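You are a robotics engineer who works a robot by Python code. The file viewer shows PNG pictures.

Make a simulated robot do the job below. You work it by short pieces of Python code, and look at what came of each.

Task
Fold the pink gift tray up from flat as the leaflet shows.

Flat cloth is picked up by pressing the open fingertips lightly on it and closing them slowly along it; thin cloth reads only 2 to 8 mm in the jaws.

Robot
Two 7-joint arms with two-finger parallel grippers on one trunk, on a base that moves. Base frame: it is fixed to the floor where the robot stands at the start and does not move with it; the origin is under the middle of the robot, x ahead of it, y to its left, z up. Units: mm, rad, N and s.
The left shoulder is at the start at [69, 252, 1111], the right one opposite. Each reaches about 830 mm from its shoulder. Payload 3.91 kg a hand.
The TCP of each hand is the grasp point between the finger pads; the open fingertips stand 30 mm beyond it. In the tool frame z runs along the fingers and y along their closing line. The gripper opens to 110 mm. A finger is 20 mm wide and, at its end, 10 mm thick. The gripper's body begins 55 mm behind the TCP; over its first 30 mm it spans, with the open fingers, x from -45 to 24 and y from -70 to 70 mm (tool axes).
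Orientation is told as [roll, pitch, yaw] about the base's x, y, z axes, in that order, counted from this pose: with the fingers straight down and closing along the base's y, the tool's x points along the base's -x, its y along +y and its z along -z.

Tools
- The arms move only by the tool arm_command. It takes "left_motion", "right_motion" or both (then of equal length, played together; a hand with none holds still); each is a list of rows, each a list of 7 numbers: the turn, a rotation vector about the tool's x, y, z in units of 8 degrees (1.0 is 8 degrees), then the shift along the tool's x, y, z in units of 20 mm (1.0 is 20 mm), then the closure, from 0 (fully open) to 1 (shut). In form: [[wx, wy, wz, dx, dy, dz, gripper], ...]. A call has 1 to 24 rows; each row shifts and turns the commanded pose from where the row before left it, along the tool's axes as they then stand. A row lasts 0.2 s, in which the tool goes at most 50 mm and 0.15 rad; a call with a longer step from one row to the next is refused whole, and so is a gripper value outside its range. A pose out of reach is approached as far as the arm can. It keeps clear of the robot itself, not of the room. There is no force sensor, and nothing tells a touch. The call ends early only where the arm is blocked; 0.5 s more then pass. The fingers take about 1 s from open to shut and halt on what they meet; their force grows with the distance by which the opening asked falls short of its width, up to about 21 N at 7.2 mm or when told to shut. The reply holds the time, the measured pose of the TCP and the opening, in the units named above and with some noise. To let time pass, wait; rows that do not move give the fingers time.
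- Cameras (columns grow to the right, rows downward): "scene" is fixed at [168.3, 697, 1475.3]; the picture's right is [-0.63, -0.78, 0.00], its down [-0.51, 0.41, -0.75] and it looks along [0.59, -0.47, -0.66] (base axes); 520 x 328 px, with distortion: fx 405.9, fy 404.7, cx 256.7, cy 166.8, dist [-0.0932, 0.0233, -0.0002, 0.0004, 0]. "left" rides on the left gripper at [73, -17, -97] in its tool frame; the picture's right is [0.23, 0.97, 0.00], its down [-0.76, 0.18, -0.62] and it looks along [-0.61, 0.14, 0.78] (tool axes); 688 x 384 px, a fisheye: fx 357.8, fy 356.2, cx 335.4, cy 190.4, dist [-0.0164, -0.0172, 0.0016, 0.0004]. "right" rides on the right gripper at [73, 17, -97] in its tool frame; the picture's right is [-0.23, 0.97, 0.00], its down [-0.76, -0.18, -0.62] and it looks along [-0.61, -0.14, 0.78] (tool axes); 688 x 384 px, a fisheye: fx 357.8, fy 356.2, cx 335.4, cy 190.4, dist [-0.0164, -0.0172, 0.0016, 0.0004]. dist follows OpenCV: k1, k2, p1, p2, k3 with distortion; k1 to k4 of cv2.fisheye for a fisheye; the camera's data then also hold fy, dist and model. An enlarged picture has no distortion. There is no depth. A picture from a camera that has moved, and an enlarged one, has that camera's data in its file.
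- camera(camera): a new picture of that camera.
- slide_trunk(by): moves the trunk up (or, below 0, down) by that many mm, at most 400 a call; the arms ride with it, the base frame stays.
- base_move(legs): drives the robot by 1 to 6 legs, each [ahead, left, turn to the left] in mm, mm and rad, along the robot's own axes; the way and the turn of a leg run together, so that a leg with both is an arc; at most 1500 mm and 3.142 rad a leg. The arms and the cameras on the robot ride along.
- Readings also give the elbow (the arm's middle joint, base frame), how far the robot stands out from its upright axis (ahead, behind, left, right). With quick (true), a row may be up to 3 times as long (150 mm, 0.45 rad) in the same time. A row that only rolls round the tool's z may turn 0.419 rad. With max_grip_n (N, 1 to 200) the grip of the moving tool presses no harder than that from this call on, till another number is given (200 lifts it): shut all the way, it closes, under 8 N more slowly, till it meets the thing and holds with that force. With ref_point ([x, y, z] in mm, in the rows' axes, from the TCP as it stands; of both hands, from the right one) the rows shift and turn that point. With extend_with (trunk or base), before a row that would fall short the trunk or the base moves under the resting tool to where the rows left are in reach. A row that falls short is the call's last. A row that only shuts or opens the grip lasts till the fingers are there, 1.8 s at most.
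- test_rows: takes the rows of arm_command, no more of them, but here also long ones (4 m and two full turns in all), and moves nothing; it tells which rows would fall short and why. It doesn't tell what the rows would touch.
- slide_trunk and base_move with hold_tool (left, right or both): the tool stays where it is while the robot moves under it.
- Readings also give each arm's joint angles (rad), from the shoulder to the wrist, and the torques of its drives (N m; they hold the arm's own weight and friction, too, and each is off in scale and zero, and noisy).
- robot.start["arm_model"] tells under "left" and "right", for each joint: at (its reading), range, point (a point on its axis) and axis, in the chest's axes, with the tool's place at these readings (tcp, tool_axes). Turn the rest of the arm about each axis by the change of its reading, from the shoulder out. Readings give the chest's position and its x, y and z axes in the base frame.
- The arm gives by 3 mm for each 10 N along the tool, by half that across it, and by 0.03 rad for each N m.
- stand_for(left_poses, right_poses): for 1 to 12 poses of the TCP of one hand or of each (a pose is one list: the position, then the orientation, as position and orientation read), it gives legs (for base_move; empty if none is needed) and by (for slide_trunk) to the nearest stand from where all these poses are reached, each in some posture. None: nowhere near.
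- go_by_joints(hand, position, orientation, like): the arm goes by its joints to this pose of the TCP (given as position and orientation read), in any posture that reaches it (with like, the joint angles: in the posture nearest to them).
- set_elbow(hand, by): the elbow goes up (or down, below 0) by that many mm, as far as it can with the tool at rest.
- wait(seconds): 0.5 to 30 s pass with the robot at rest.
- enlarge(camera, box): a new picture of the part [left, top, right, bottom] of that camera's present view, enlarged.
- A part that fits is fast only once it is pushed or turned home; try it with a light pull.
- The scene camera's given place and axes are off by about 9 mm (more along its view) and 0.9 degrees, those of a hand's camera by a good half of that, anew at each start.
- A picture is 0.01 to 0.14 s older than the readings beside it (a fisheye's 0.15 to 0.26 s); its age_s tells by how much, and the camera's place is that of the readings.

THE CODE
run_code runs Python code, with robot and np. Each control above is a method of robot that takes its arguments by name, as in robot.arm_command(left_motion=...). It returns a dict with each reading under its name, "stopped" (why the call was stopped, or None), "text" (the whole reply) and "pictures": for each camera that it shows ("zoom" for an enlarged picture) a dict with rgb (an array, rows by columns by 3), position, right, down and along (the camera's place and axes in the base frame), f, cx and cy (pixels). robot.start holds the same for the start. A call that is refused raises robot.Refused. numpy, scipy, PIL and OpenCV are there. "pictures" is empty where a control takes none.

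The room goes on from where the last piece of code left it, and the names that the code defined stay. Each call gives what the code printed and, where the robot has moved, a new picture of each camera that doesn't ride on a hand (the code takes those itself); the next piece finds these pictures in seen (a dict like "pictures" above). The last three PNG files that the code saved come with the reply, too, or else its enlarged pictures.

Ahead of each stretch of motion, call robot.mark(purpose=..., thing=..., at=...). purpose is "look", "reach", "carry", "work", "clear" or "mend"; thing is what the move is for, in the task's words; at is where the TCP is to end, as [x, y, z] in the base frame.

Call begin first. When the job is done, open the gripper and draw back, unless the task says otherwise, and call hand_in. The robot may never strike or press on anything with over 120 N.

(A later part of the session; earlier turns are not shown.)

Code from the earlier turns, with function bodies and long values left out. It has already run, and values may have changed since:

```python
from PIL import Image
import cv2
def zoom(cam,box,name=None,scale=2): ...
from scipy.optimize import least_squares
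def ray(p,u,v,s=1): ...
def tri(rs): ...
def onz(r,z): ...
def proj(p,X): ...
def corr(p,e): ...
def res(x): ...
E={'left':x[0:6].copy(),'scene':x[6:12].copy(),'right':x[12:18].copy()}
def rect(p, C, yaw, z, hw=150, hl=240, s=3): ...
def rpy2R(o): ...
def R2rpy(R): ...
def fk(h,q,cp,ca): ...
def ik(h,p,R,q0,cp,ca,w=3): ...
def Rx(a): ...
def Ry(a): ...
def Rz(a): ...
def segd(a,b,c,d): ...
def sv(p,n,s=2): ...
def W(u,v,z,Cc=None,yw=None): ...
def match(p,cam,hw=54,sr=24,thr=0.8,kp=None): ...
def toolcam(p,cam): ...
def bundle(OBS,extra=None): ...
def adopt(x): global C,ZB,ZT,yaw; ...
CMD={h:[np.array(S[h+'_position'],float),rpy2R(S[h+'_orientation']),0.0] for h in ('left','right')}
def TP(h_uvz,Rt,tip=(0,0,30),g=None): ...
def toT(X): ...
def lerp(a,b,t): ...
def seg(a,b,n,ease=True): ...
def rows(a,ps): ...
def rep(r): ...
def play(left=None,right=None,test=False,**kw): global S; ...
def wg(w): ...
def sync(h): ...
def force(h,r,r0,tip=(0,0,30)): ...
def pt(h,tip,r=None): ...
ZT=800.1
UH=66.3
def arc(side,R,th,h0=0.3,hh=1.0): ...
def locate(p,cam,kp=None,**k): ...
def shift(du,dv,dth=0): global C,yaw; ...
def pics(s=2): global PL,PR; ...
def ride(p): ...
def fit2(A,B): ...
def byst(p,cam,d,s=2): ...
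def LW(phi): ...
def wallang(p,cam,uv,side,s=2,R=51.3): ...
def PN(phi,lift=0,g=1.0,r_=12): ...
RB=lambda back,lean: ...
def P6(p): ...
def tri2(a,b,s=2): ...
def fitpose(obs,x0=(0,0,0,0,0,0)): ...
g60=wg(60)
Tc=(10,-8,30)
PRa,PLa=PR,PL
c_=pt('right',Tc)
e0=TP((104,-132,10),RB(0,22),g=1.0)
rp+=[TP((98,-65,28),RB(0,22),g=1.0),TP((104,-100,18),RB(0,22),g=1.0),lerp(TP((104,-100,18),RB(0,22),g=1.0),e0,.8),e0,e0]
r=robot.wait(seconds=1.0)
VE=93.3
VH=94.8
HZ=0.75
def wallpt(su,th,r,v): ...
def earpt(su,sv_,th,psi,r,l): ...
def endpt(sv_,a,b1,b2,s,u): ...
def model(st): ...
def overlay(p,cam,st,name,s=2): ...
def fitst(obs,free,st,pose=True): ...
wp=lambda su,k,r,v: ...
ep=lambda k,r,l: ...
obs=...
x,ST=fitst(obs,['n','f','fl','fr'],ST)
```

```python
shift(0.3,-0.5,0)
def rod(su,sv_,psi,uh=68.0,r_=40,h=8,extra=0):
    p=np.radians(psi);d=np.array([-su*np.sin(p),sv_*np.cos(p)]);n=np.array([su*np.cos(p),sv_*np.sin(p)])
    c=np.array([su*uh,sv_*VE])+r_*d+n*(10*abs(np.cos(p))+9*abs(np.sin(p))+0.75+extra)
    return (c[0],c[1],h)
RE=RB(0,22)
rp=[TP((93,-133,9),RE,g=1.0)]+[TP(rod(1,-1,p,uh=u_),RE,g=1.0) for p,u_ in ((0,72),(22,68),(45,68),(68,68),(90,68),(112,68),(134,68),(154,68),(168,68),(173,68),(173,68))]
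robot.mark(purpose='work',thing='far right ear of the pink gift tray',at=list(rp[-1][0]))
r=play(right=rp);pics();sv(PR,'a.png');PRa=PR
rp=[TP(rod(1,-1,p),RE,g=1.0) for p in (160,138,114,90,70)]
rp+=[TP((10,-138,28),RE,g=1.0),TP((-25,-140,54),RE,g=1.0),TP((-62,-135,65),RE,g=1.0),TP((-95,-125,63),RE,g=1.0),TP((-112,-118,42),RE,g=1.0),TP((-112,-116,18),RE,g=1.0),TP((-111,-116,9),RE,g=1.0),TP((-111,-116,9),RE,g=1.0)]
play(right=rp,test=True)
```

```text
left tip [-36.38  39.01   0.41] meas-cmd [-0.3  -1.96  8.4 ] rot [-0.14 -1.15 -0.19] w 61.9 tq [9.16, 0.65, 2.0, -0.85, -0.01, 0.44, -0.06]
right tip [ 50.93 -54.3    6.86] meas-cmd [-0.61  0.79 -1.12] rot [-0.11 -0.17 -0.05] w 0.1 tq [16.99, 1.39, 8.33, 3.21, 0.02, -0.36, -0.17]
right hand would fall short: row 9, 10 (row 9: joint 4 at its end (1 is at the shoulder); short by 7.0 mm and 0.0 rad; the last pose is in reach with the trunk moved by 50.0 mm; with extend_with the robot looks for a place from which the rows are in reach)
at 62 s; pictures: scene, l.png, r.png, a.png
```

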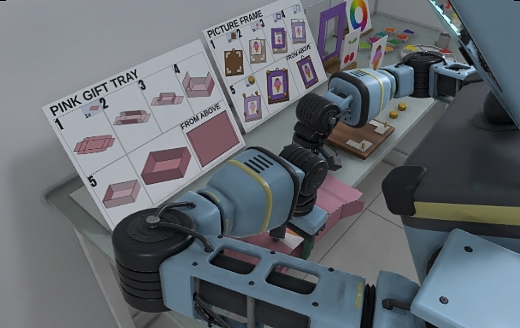

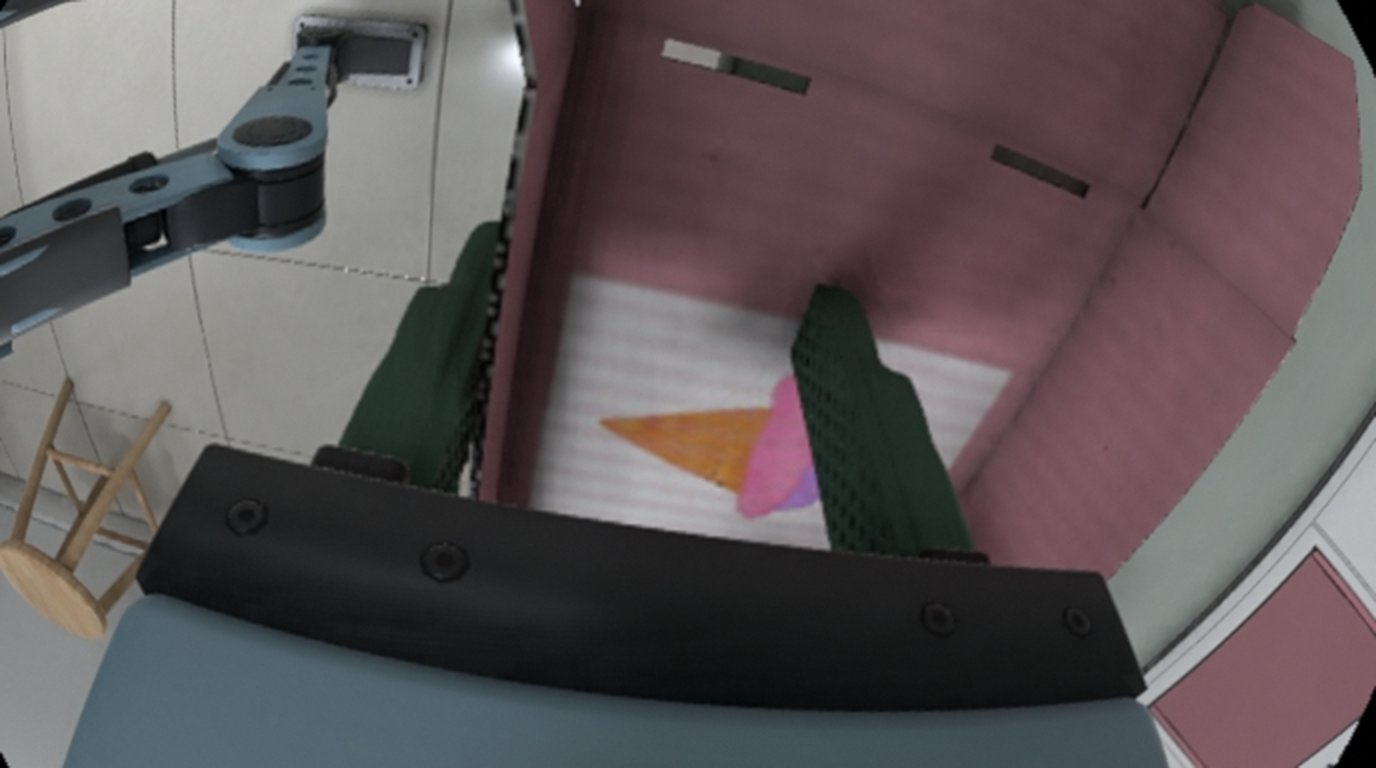

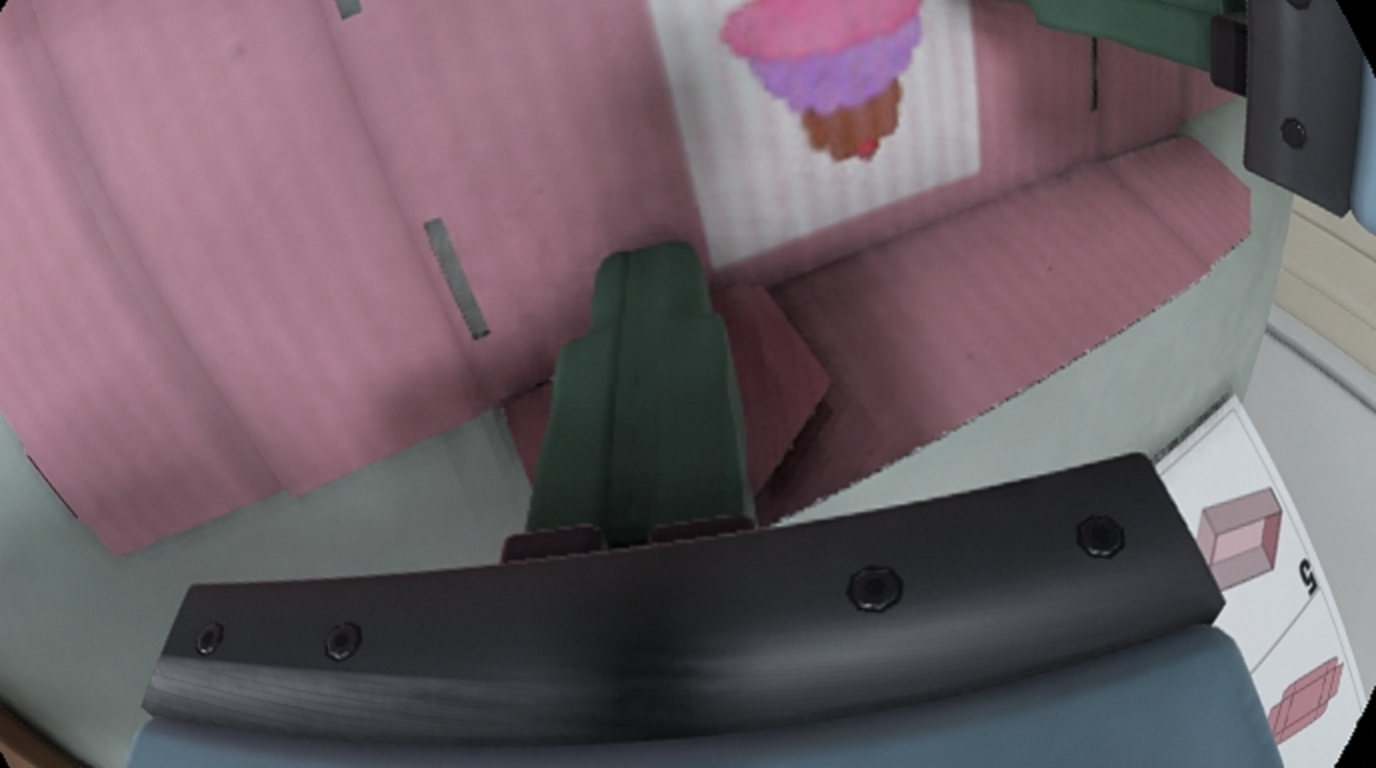

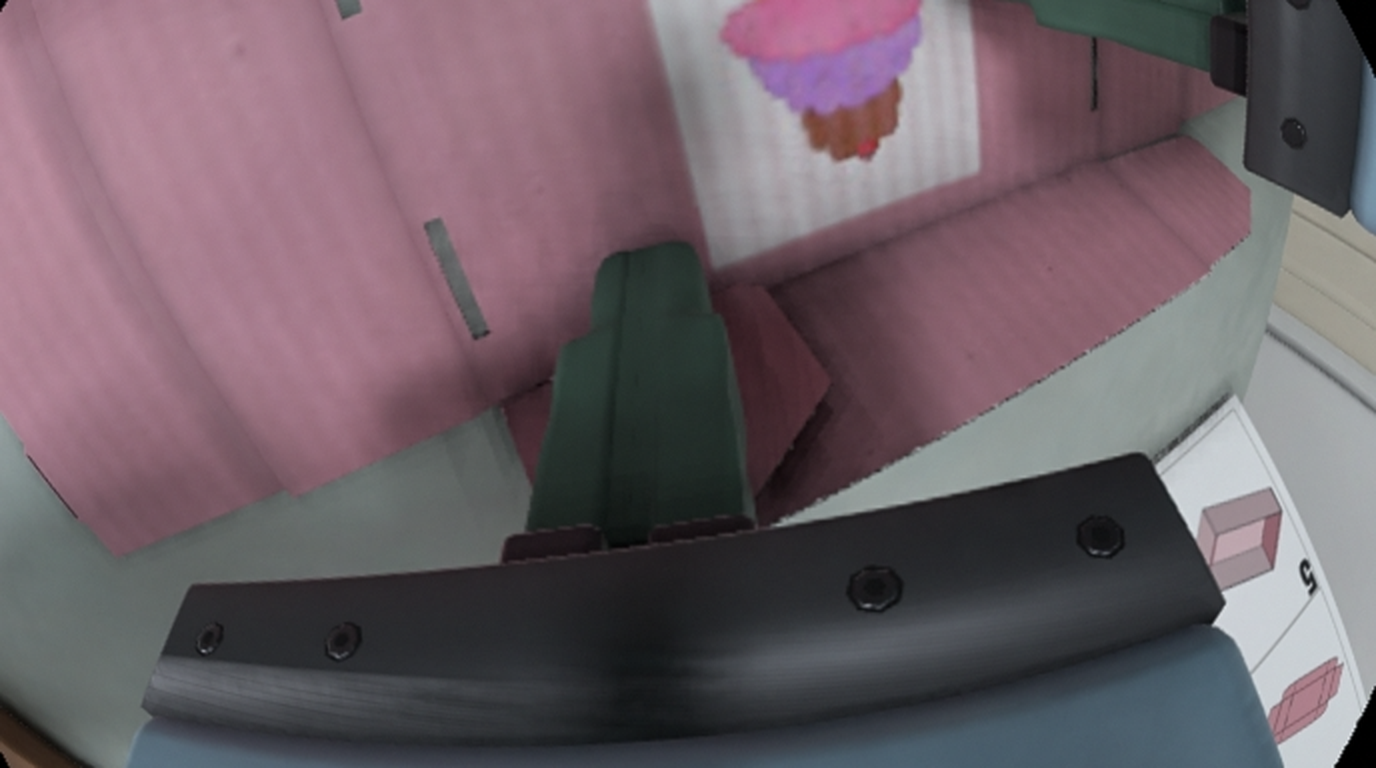

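```python
obs=[(PR,'right',(55.9,39.7),(980,172)),(PR,'right',(55.9,-39.7),(714,272)),(PR,'right',(21.3,-91),(433,221)),(PR,'right',(49.5,-91),(482,336)),(PR,'right',ep('fr',34,62),(830,382)),(PR,'right',ep('fr',6,62),(764,288)),(PL,'left',wp(1,'f',51.3,VE),(1294,341)),(PL,'left',(55.9,39.7),(1011,373))]
ST['fr']=165;x,st=fitst(obs,['f','fr'],ST)
rp=[TP(rod(1,-1,p),RE,g=1.0) for p in (160,138,114,90,70)]
rp+=[TP((8,-140,26),RB(0,19),g=1.0),TP((-22,-142,50),RB(2,14),g=1.0),TP((-22,-142,50),RB(2,14),g=1.0)]
robot.mark(purpose='reach',thing='near right ear of the pink gift tray',at=list(TP((-106,-118,9),RB(0,4))[0]))
r=play(right=rp);pics()
```

```text
pose [ 0.45 -0.   -0.2 ] {'f': 70.4, 'fr': 171.7} rms px 0.68
left tip [-36.39  38.85   0.41] meas-cmd [-0.32 -2.06  8.4 ] rot [-0.25 -1.15 -0.19] w 61.9 tq [9.44, 0.85, 1.85, -0.7, -0.05, 0.49, -0.02]
right tip [ -22.22 -142.32   46.01] meas-cmd [-0.39 -0.34 -3.99] rot [ 0.04 -0.28 -0.22] w 0.1 tq [15.18, 0.83, 7.78, 2.68, 0.24, -0.12, -0.06]
at 63 s; pictures: scene, l.png, r.png
```

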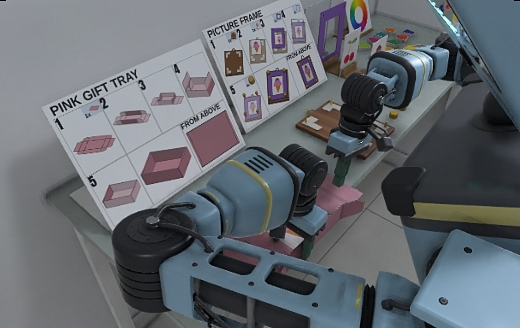

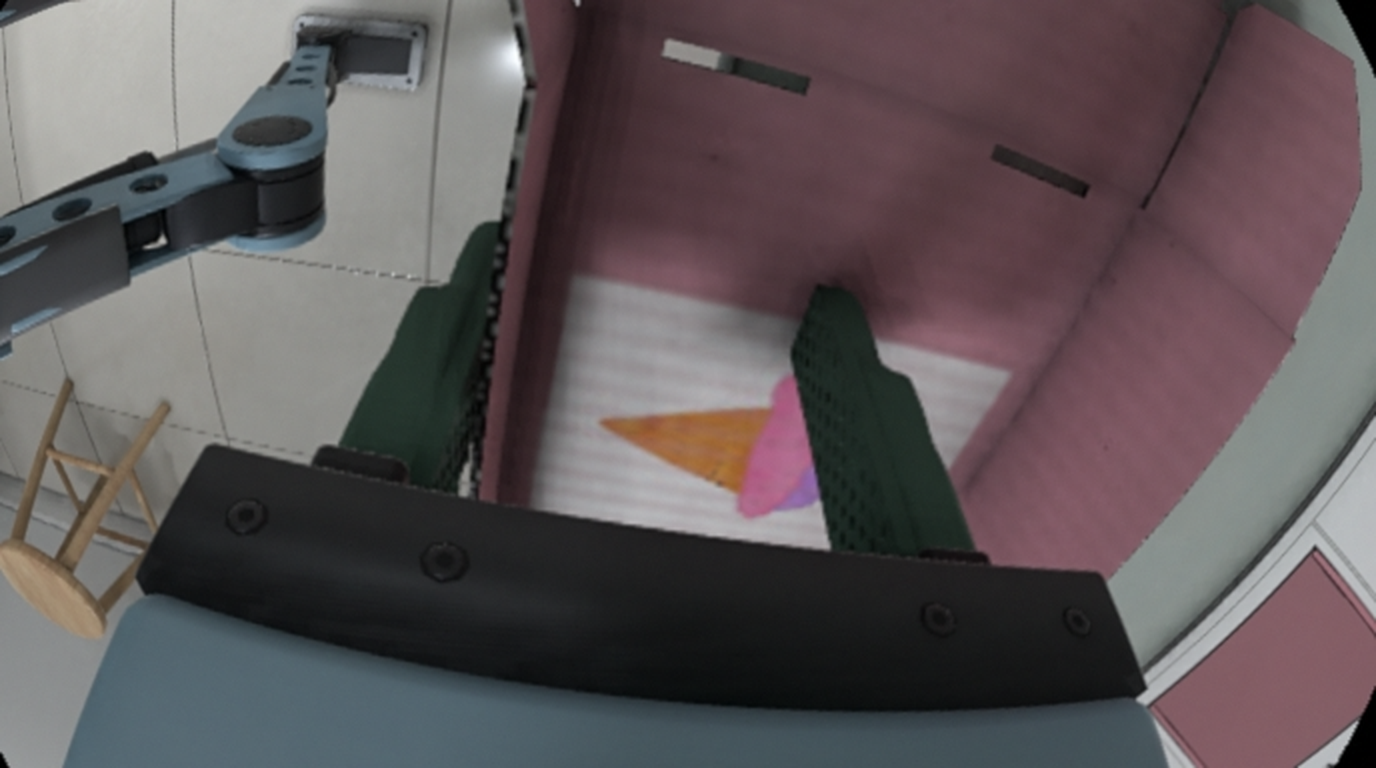

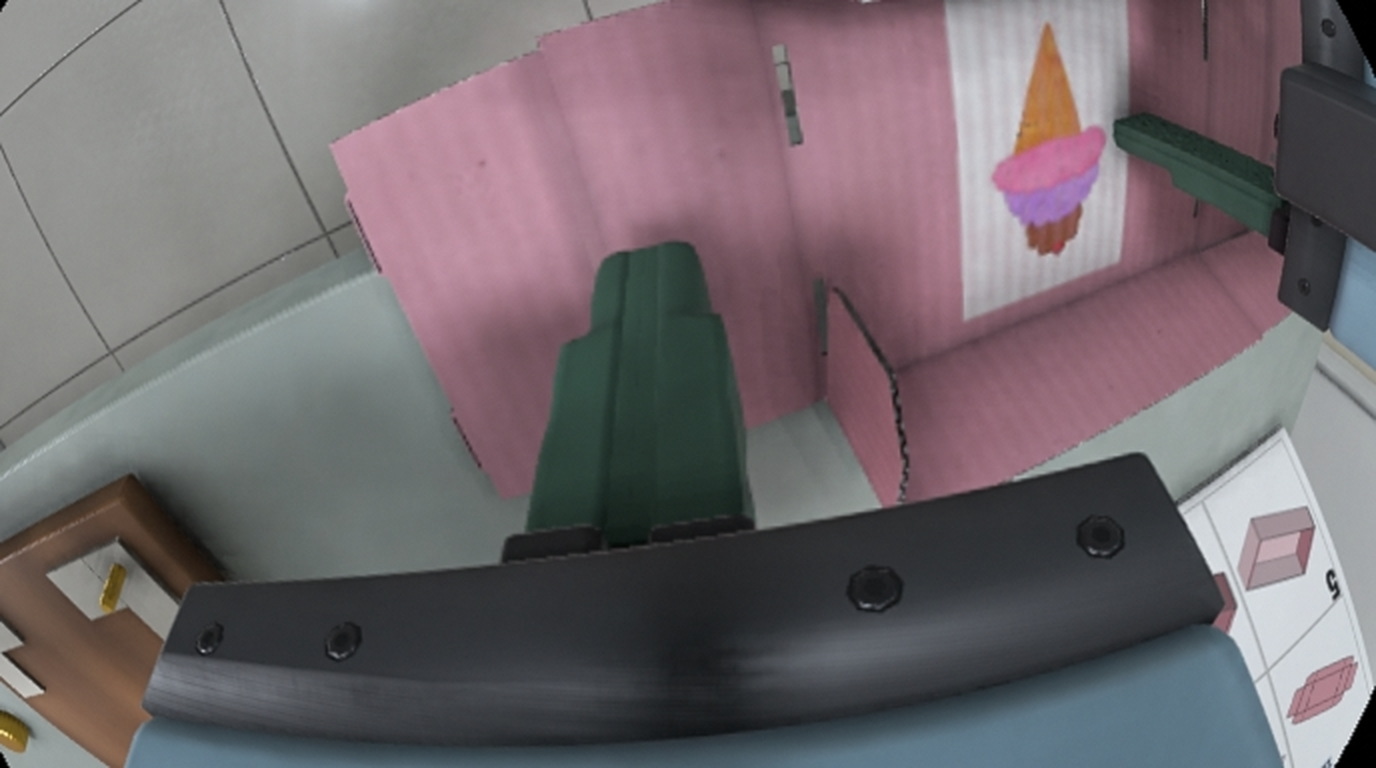

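```python
obs=[(PR,'right',(55.9,39.7),(1120,261)),(PR,'right',(55.9,-39.7),(964,320)),(PR,'right',(-21.3,-91),(797,144)),(PR,'right',(-49.5,-91),(780,45)),(PR,'right',(-60.8,-203.3),(332,147)),(PR,'right',(-66,-147.8),(538,39)),
(PR,'right',ep('fr',34,62),(893,372)),(PR,'right',ep('fr',6,62),(836,289)),(PR,'right',ep('fr',48,37),(906,470)),(PL,'left',wp(1,'f',51.3,VE),(1294,341)),(PL,'left',(55.9,39.7),(1011,373))]
ST['fr']=85;x,ST=fitst(obs,['f','fr'],ST)
overlay(PR,'right',ST,'a.png')
print(toT(onz(ray(corr(PR,E['right']),378,270,2),ZT)),toT(onz(ray(corr(PR,E['right']),368,250,2),ZT-25)),toT(onz(ray(corr(PR,E['right']),135,476,2),ZT+18)))
ap=[TP((-52,-138,63),RB(4,9),g=1.0),TP((-84,-128,66),RB(6,5),g=1.0),TP((-107,-119,50),RB(6,4),g=1.0),TP((-109,-118,24),RB(4,4),g=1.0),TP((-104,-121,11),RB(2,4),g=1.0)]
sw=[TP(rod(-1,-1,p,uh=66.5,h=9.5),RB(0,l),g=1.0) for p,l in ((-20,5),(2,7),(24,10),(46,14),(68,18),(90,22),(112,22),(134,22),(154,22),(168,22),(173,22),(173,22))]
play(right=ap+sw,test=True)
```

```text
pose [-4.82 -0.58 -0.55] {'f': 69.8, 'fr': 88.5} rms px 2.53
[ -31.07 -207.92    0.  ] [ -29.48 -215.59  -25.  ] [ -10.28 -305.77   18.  ]
every row is in reach
at 63 s; pictures: scene, a.png
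```

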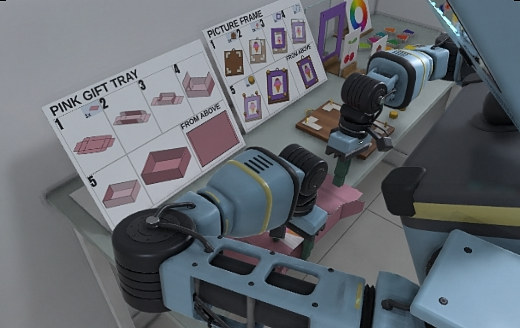

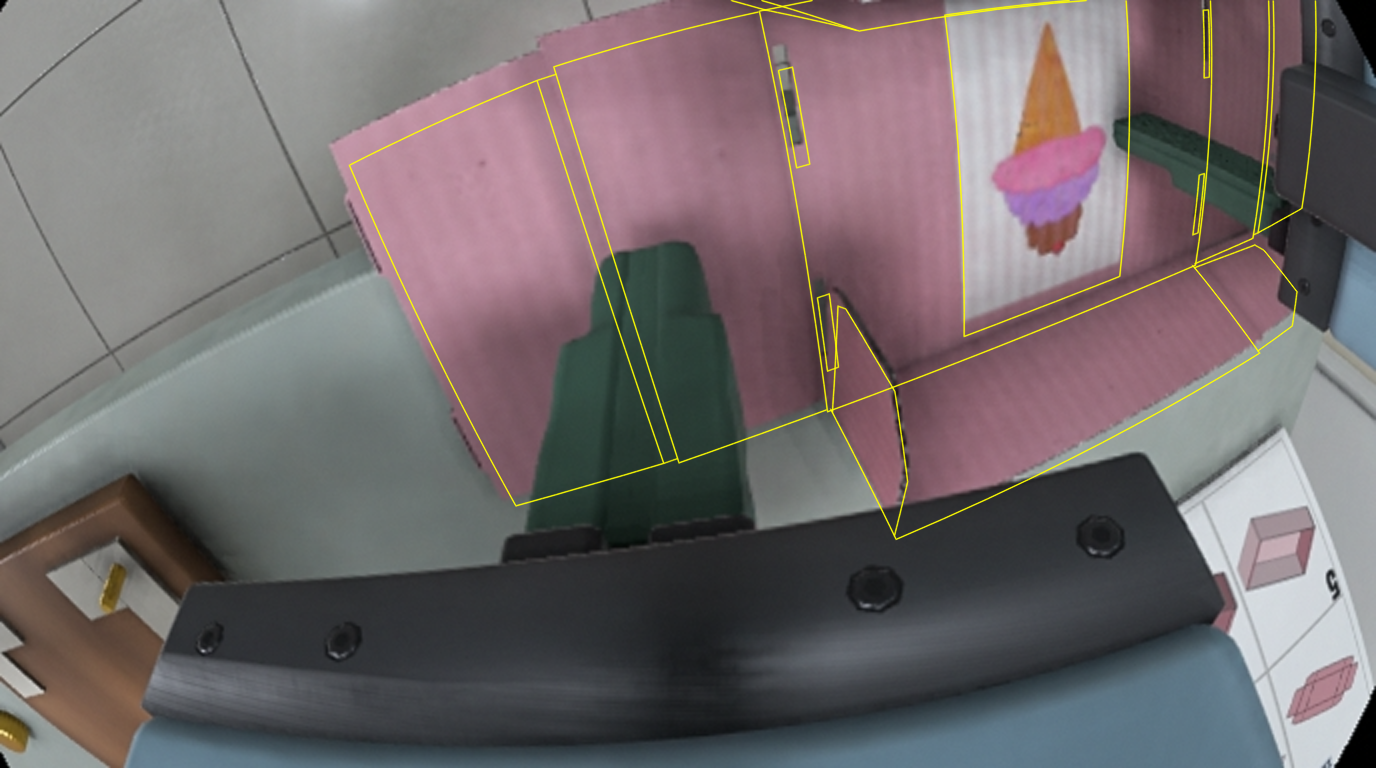

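```python
robot.mark(purpose='work',thing='near right ear of the pink gift tray',at=list(sw[-1][0]))
r=play(right=ap+sw);pics();sv(PR,'a.png');PRa=PR
rp=[TP(rod(-1,-1,p,uh=66.5,h=9.5),RE,g=1.0) for p in (160,138,114,90,72)]
rp+=[TP((-28,-128,32),RE,g=1.0),TP((-18,-122,62),RE,g=1.0),TP((-6,-96,76),RE,g=1.0),TP((5,-64,70),RE,g=1.0),TP((10,-47,48),RE,g=1.0),TP((10,-46,28),RE,g=1.0),TP((10,-46,22),RE,g=1.0),TP((10,-46,22),RE,g=1.0)]
play(right=rp,test=True)
```

```text
left tip [-36.36  38.86   0.41] meas-cmd [-0.32 -2.06  8.4 ] rot [-0.25 -1.21 -0.19] w 62.1 tq [9.37, 0.75, 1.89, -0.72, -0.14, 0.55, 0.0]
right tip [-50.41 -55.12   6.89] meas-cmd [-0.6  -0.09 -2.62] rot [ 0.   -0.23 -0.11] w 0.1 tq [13.73, -0.3, 6.91, 5.25, 0.45, -0.7, -0.01]
every row is in reach
at 67 s; pictures: scene, l.png, r.png, a.png
```

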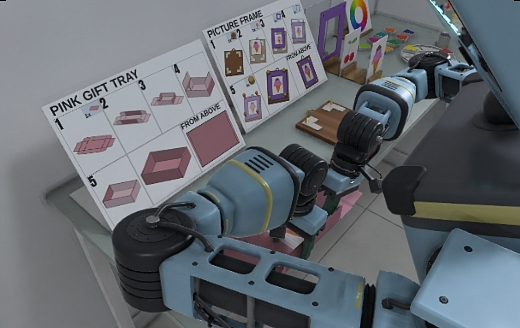

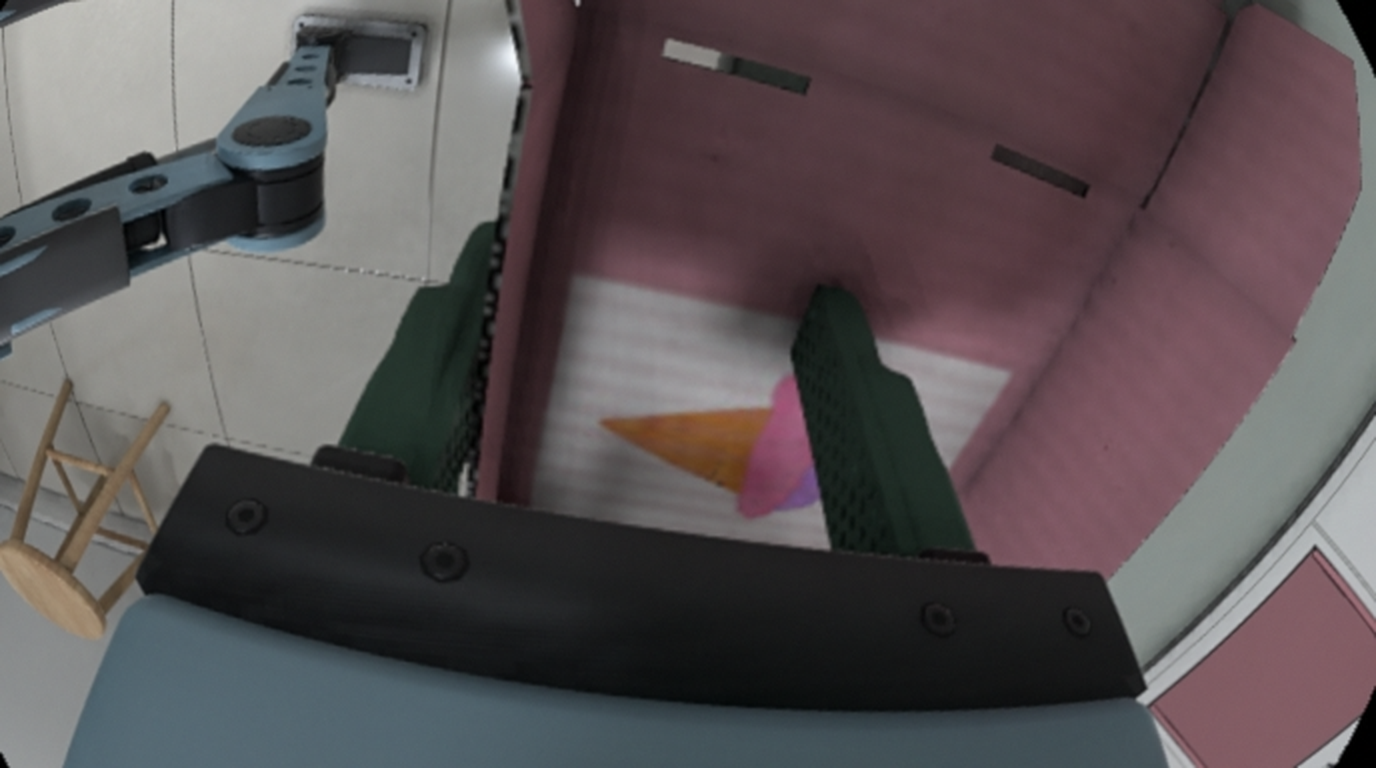

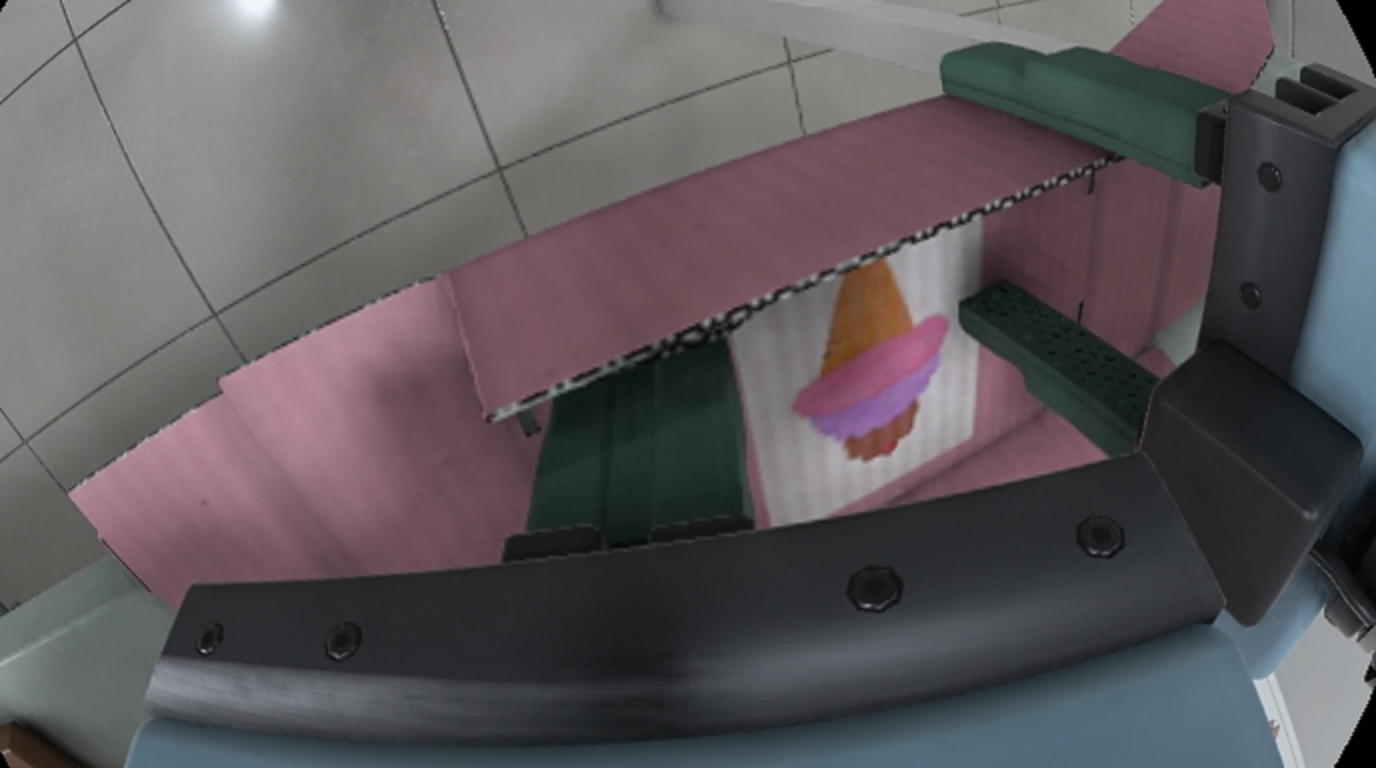

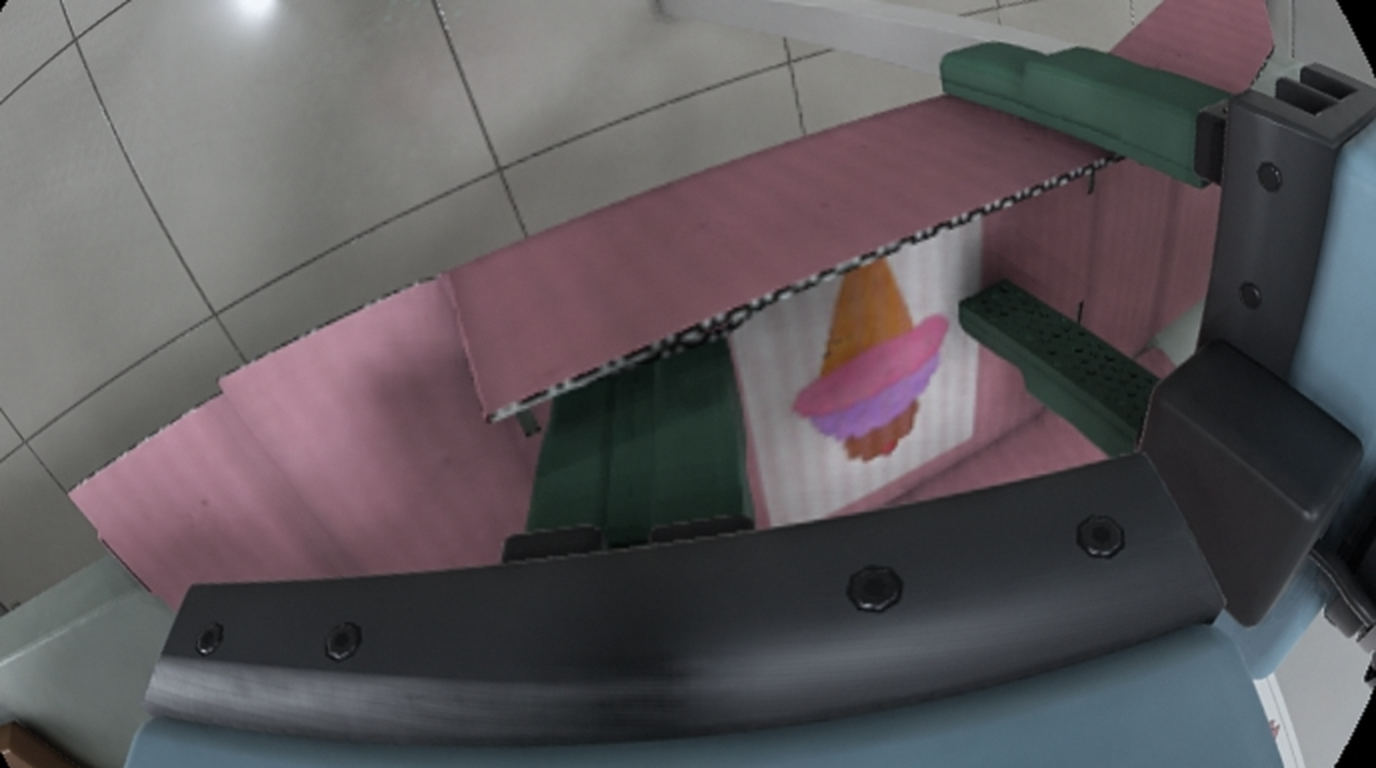

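```python
robot.mark(purpose='reach',thing='floor of the pink gift tray',at=list(TP((10,-46,4),RE)[0]))
r=play(right=rp[:7]+[rp[6]]*2);pics()
```

```text
left tip [-36.26  38.84   0.41] meas-cmd [-0.22 -2.07  8.4 ] rot [-0.25 -1.21 -0.19] w 61.7 tq [9.75, 1.11, 1.98, -0.74, 0.13, 0.48, -0.05]
right tip [ -18.23 -121.62   58.79] meas-cmd [-0.34  0.38 -3.22] rot [ 0.   -0.23  0.01] w 0.1 tq [14.04, 1.25, 7.35, 2.61, 0.02, -0.38, 0.02]
at 69 s; pictures: scene, l.png, r.png
```

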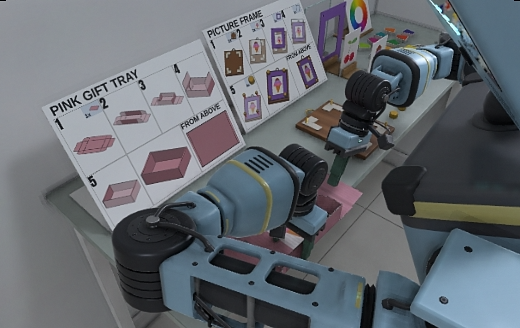

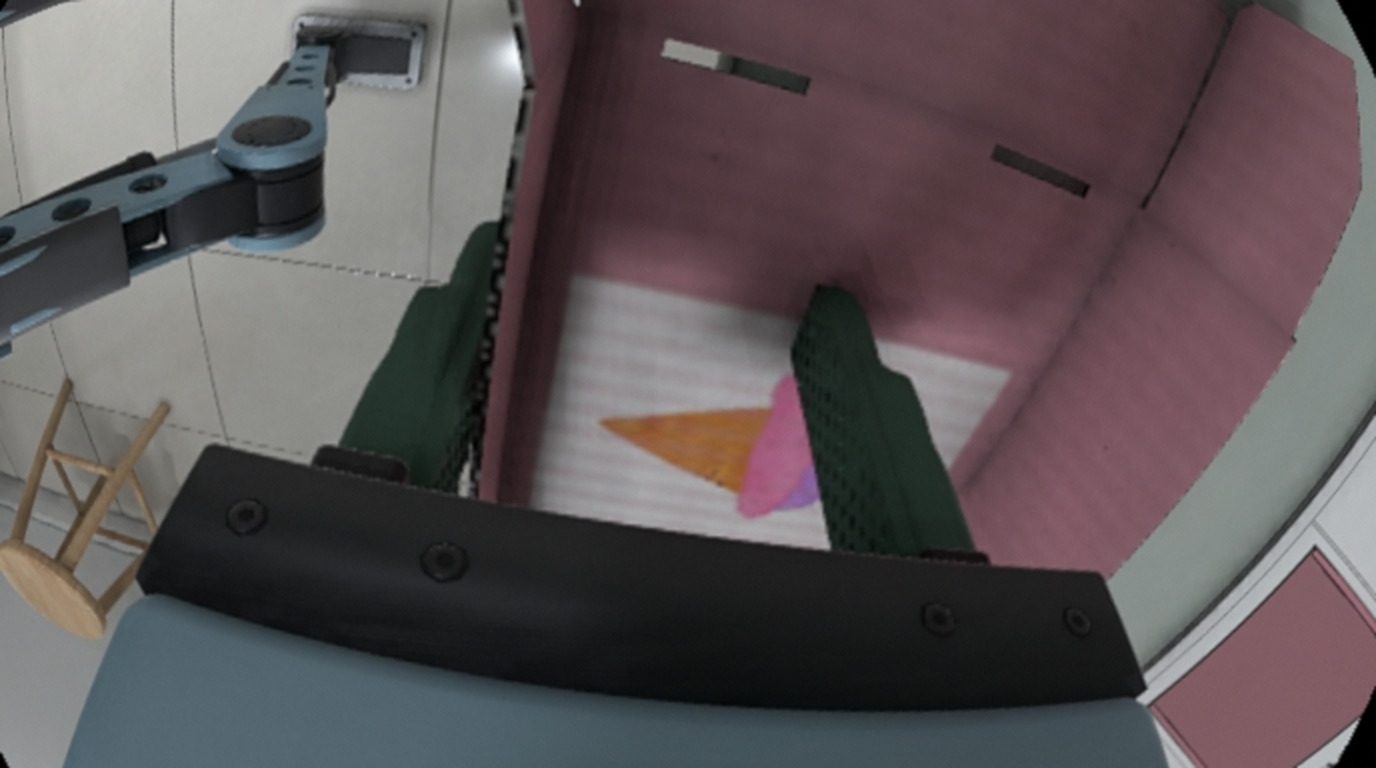

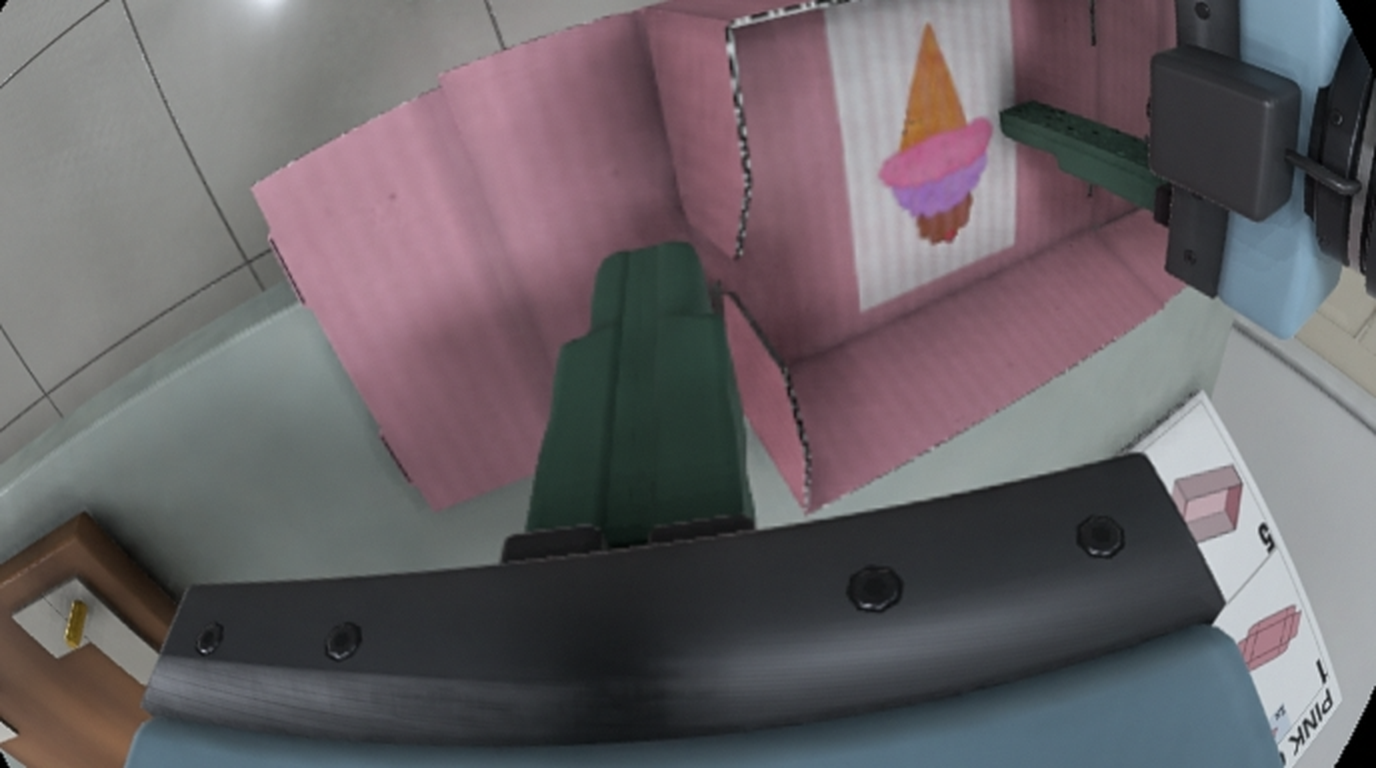

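```python
obs=[(PR,'right',(55.9,39.7),(1014,245)),(PR,'right',(55.9,-39.7),(862,312)),(PR,'right',(-60.8,-203.3),(253,188)),(PR,'right',(60.8,-203.3),(435,511)),(PR,'right',(-66,-147.8),(440,74)),
(PR,'right',ep('fr',34,62),(786,368)),(PR,'right',ep('fr',6,62),(730,292)),(PR,'right',wp(1,'f',51.3,-VE),(810,511)),(PR,'right',wp(-1,'n',51.3,-VE),(733,24)),(PR,'right',ep('nr',34,62),(738,258)),(PR,'right',ep('nr',48,37),(747,180))]
ST['nr']=88;x,ST=fitst(obs,['f','fr','n','nr'],ST)
rp=[TP((-7,-98,76),RE,g=1.0),TP((4,-66,72),RE,g=1.0),TP((10,-49,50),RE,g=1.0),TP((10,-47,24),RE,g=1.0),TP((10,-47,9),RE,g=1.0),TP((10,-47,2),RE,g=1.0),TP((10,-47,-3),RE,g=1.0)]
LE=Rx(-22)
l1=TP((-39,41,30),LW(0),g=g60);l2=TP((-30,52,72),Rx(-3)@Rz(-84),g=wg(50));l3=TP((85,122,72),Rx(-20)@Rz(-4),g=1.0);l4=TP((104,132,10),LE,g=1.0)
lp=[CMD['left']]*6+[lerp(CMD['left'],l1,.35),l1,lerp(l1,l2,.6),l2]+seg(l2,l3,10,False)+[TP((101,130,56),LE,g=1.0),TP((105,132,30),LE,g=1.0),l4,l4]
play(left=lp,right=rp,test=True)
robot.mark(purpose='reach',thing='far left ear of the pink gift tray',at=list(l4[0]))
r=play(left=lp,right=rp,max_grip_n=200);pics();print(r['left_joint angles'])
```

```text
pose [ 1.01  0.85 -0.07] {'f': 69.9, 'fr': 87.2, 'n': 89.8, 'nr': 87.7} rms px 1.0
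every row is in reach
left tip [103.23 131.98   9.1 ] meas-cmd [-0.69  0.01 -0.92] rot [-0.06  0.11 -0.11] w 0.0 tq [16.72, 1.33, 8.07, 1.32, 0.24, -0.02, 0.01]
right tip [ 10.31 -47.78   2.85] meas-cmd [ 0.12 -0.94  5.78] rot [ 0.35 -0.4   0.01] w 0.1 tq [10.37, 1.17, 2.3, 1.18, -0.45, 0.47, -0.04]
[1.874, 0.682, -1.587, 1.63, 1.672, -1.148, 0.815]
at 74 s; pictures: scene, l.png, r.png
```

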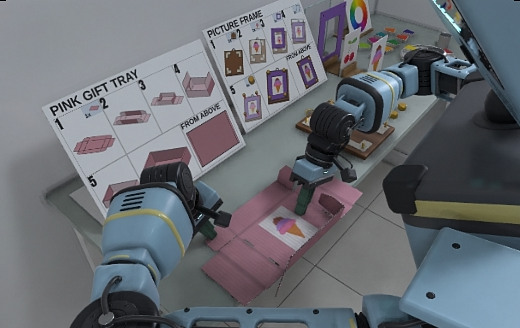

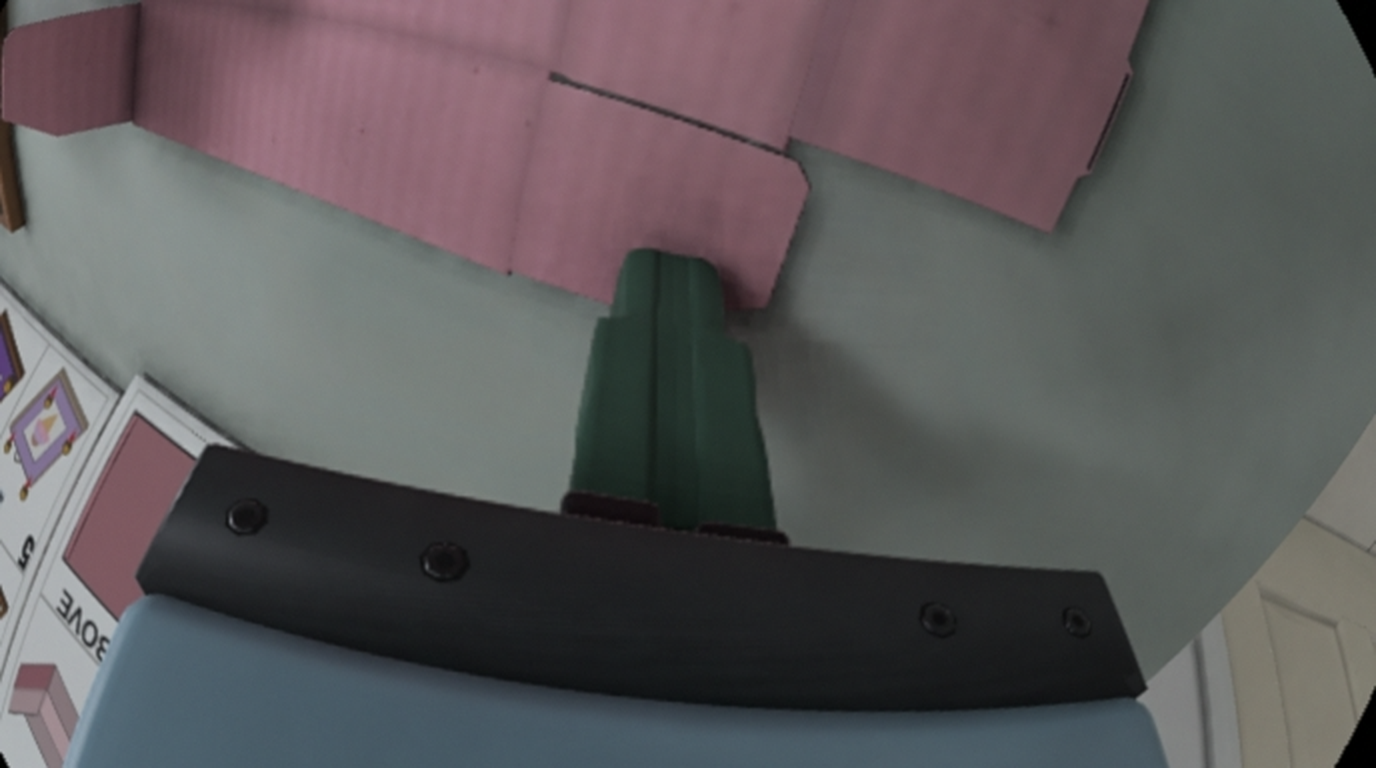

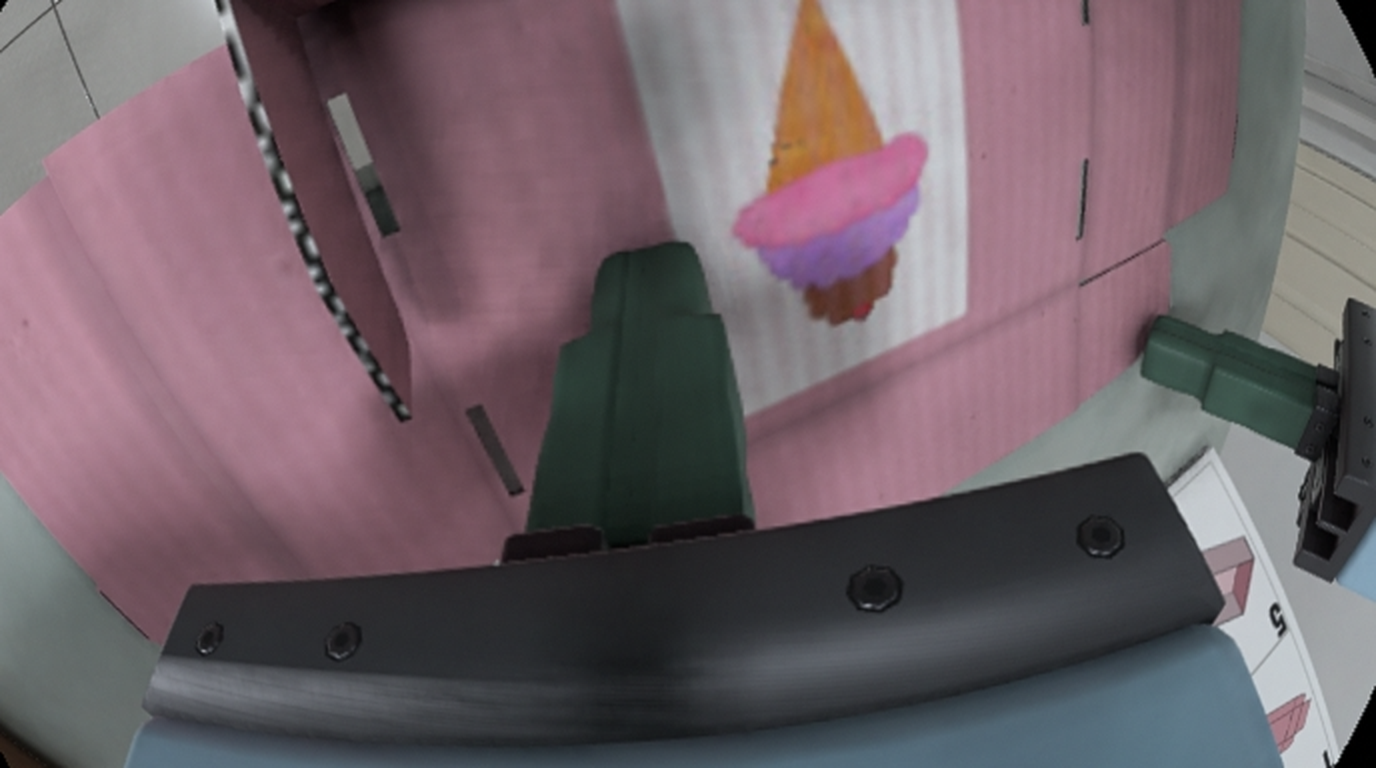

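```python
obs=[(PR,'right',(55.9,39.7),(967,315)),(PR,'right',(21.3,-91),(474,407)),(PR,'right',(49.5,-91),(517,493)),(PR,'right',(-21.3,-91),(391,234)),(PR,'right',(-49.5,-91),(338,97)),(PR,'right',(-66,-147.8),(45,160)),
(PL,'left',wp(1,'f',51.3,VE),(510,273)),(PL,'left',wp(1,'f',51.3,-VE),(133,122)),(PL,'left',(60.8,203.3),(1049,231)),(PL,'left',(66,147.8),(787,152)),(PL,'left',ep('fl',34,62),(767,307)),(PL,'left',(66.8,94),(552,77))]
st=dict(ST);st['f']=10;x,st=fitst(obs,['f','fl'],st)
lp=[TP((106,132,20),LE,g=1.0),TP((112,132,30),LE,g=1.0),TP((120,132,36),LE,g=1.0),TP((128,132,36),LE,g=1.0),TP((130,132,34),LE,g=1.0),TP((130,132,34),LE,g=1.0),TP((130,132,34),LE,g=1.0)]
robot.mark(purpose='mend',thing='far long wall of the pink gift tray',at=list(lp[-1][0]))
r=play(left=lp);pics()
```

```text
pose [ 1.01 -1.16 -0.38] {'f': 4.7, 'fl': 0.3} rms px 1.37
left tip [129.52 131.19  33.4 ] meas-cmd [-0.34 -0.78 -0.62] rot [-0.06  0.23 -0.16] w 0.0 tq [18.17, 1.14, 8.69, 1.0, 0.15, 0.33, 0.03]
right tip [ 10.24 -47.78   2.85] meas-cmd [ 0.12 -0.94  5.78] rot [ 0.35 -0.29  0.07] w 0.1 tq [10.29, 1.0, 2.22, 1.5, -0.49, 0.35, -0.03]
at 76 s; pictures: scene, l.png, r.png
```

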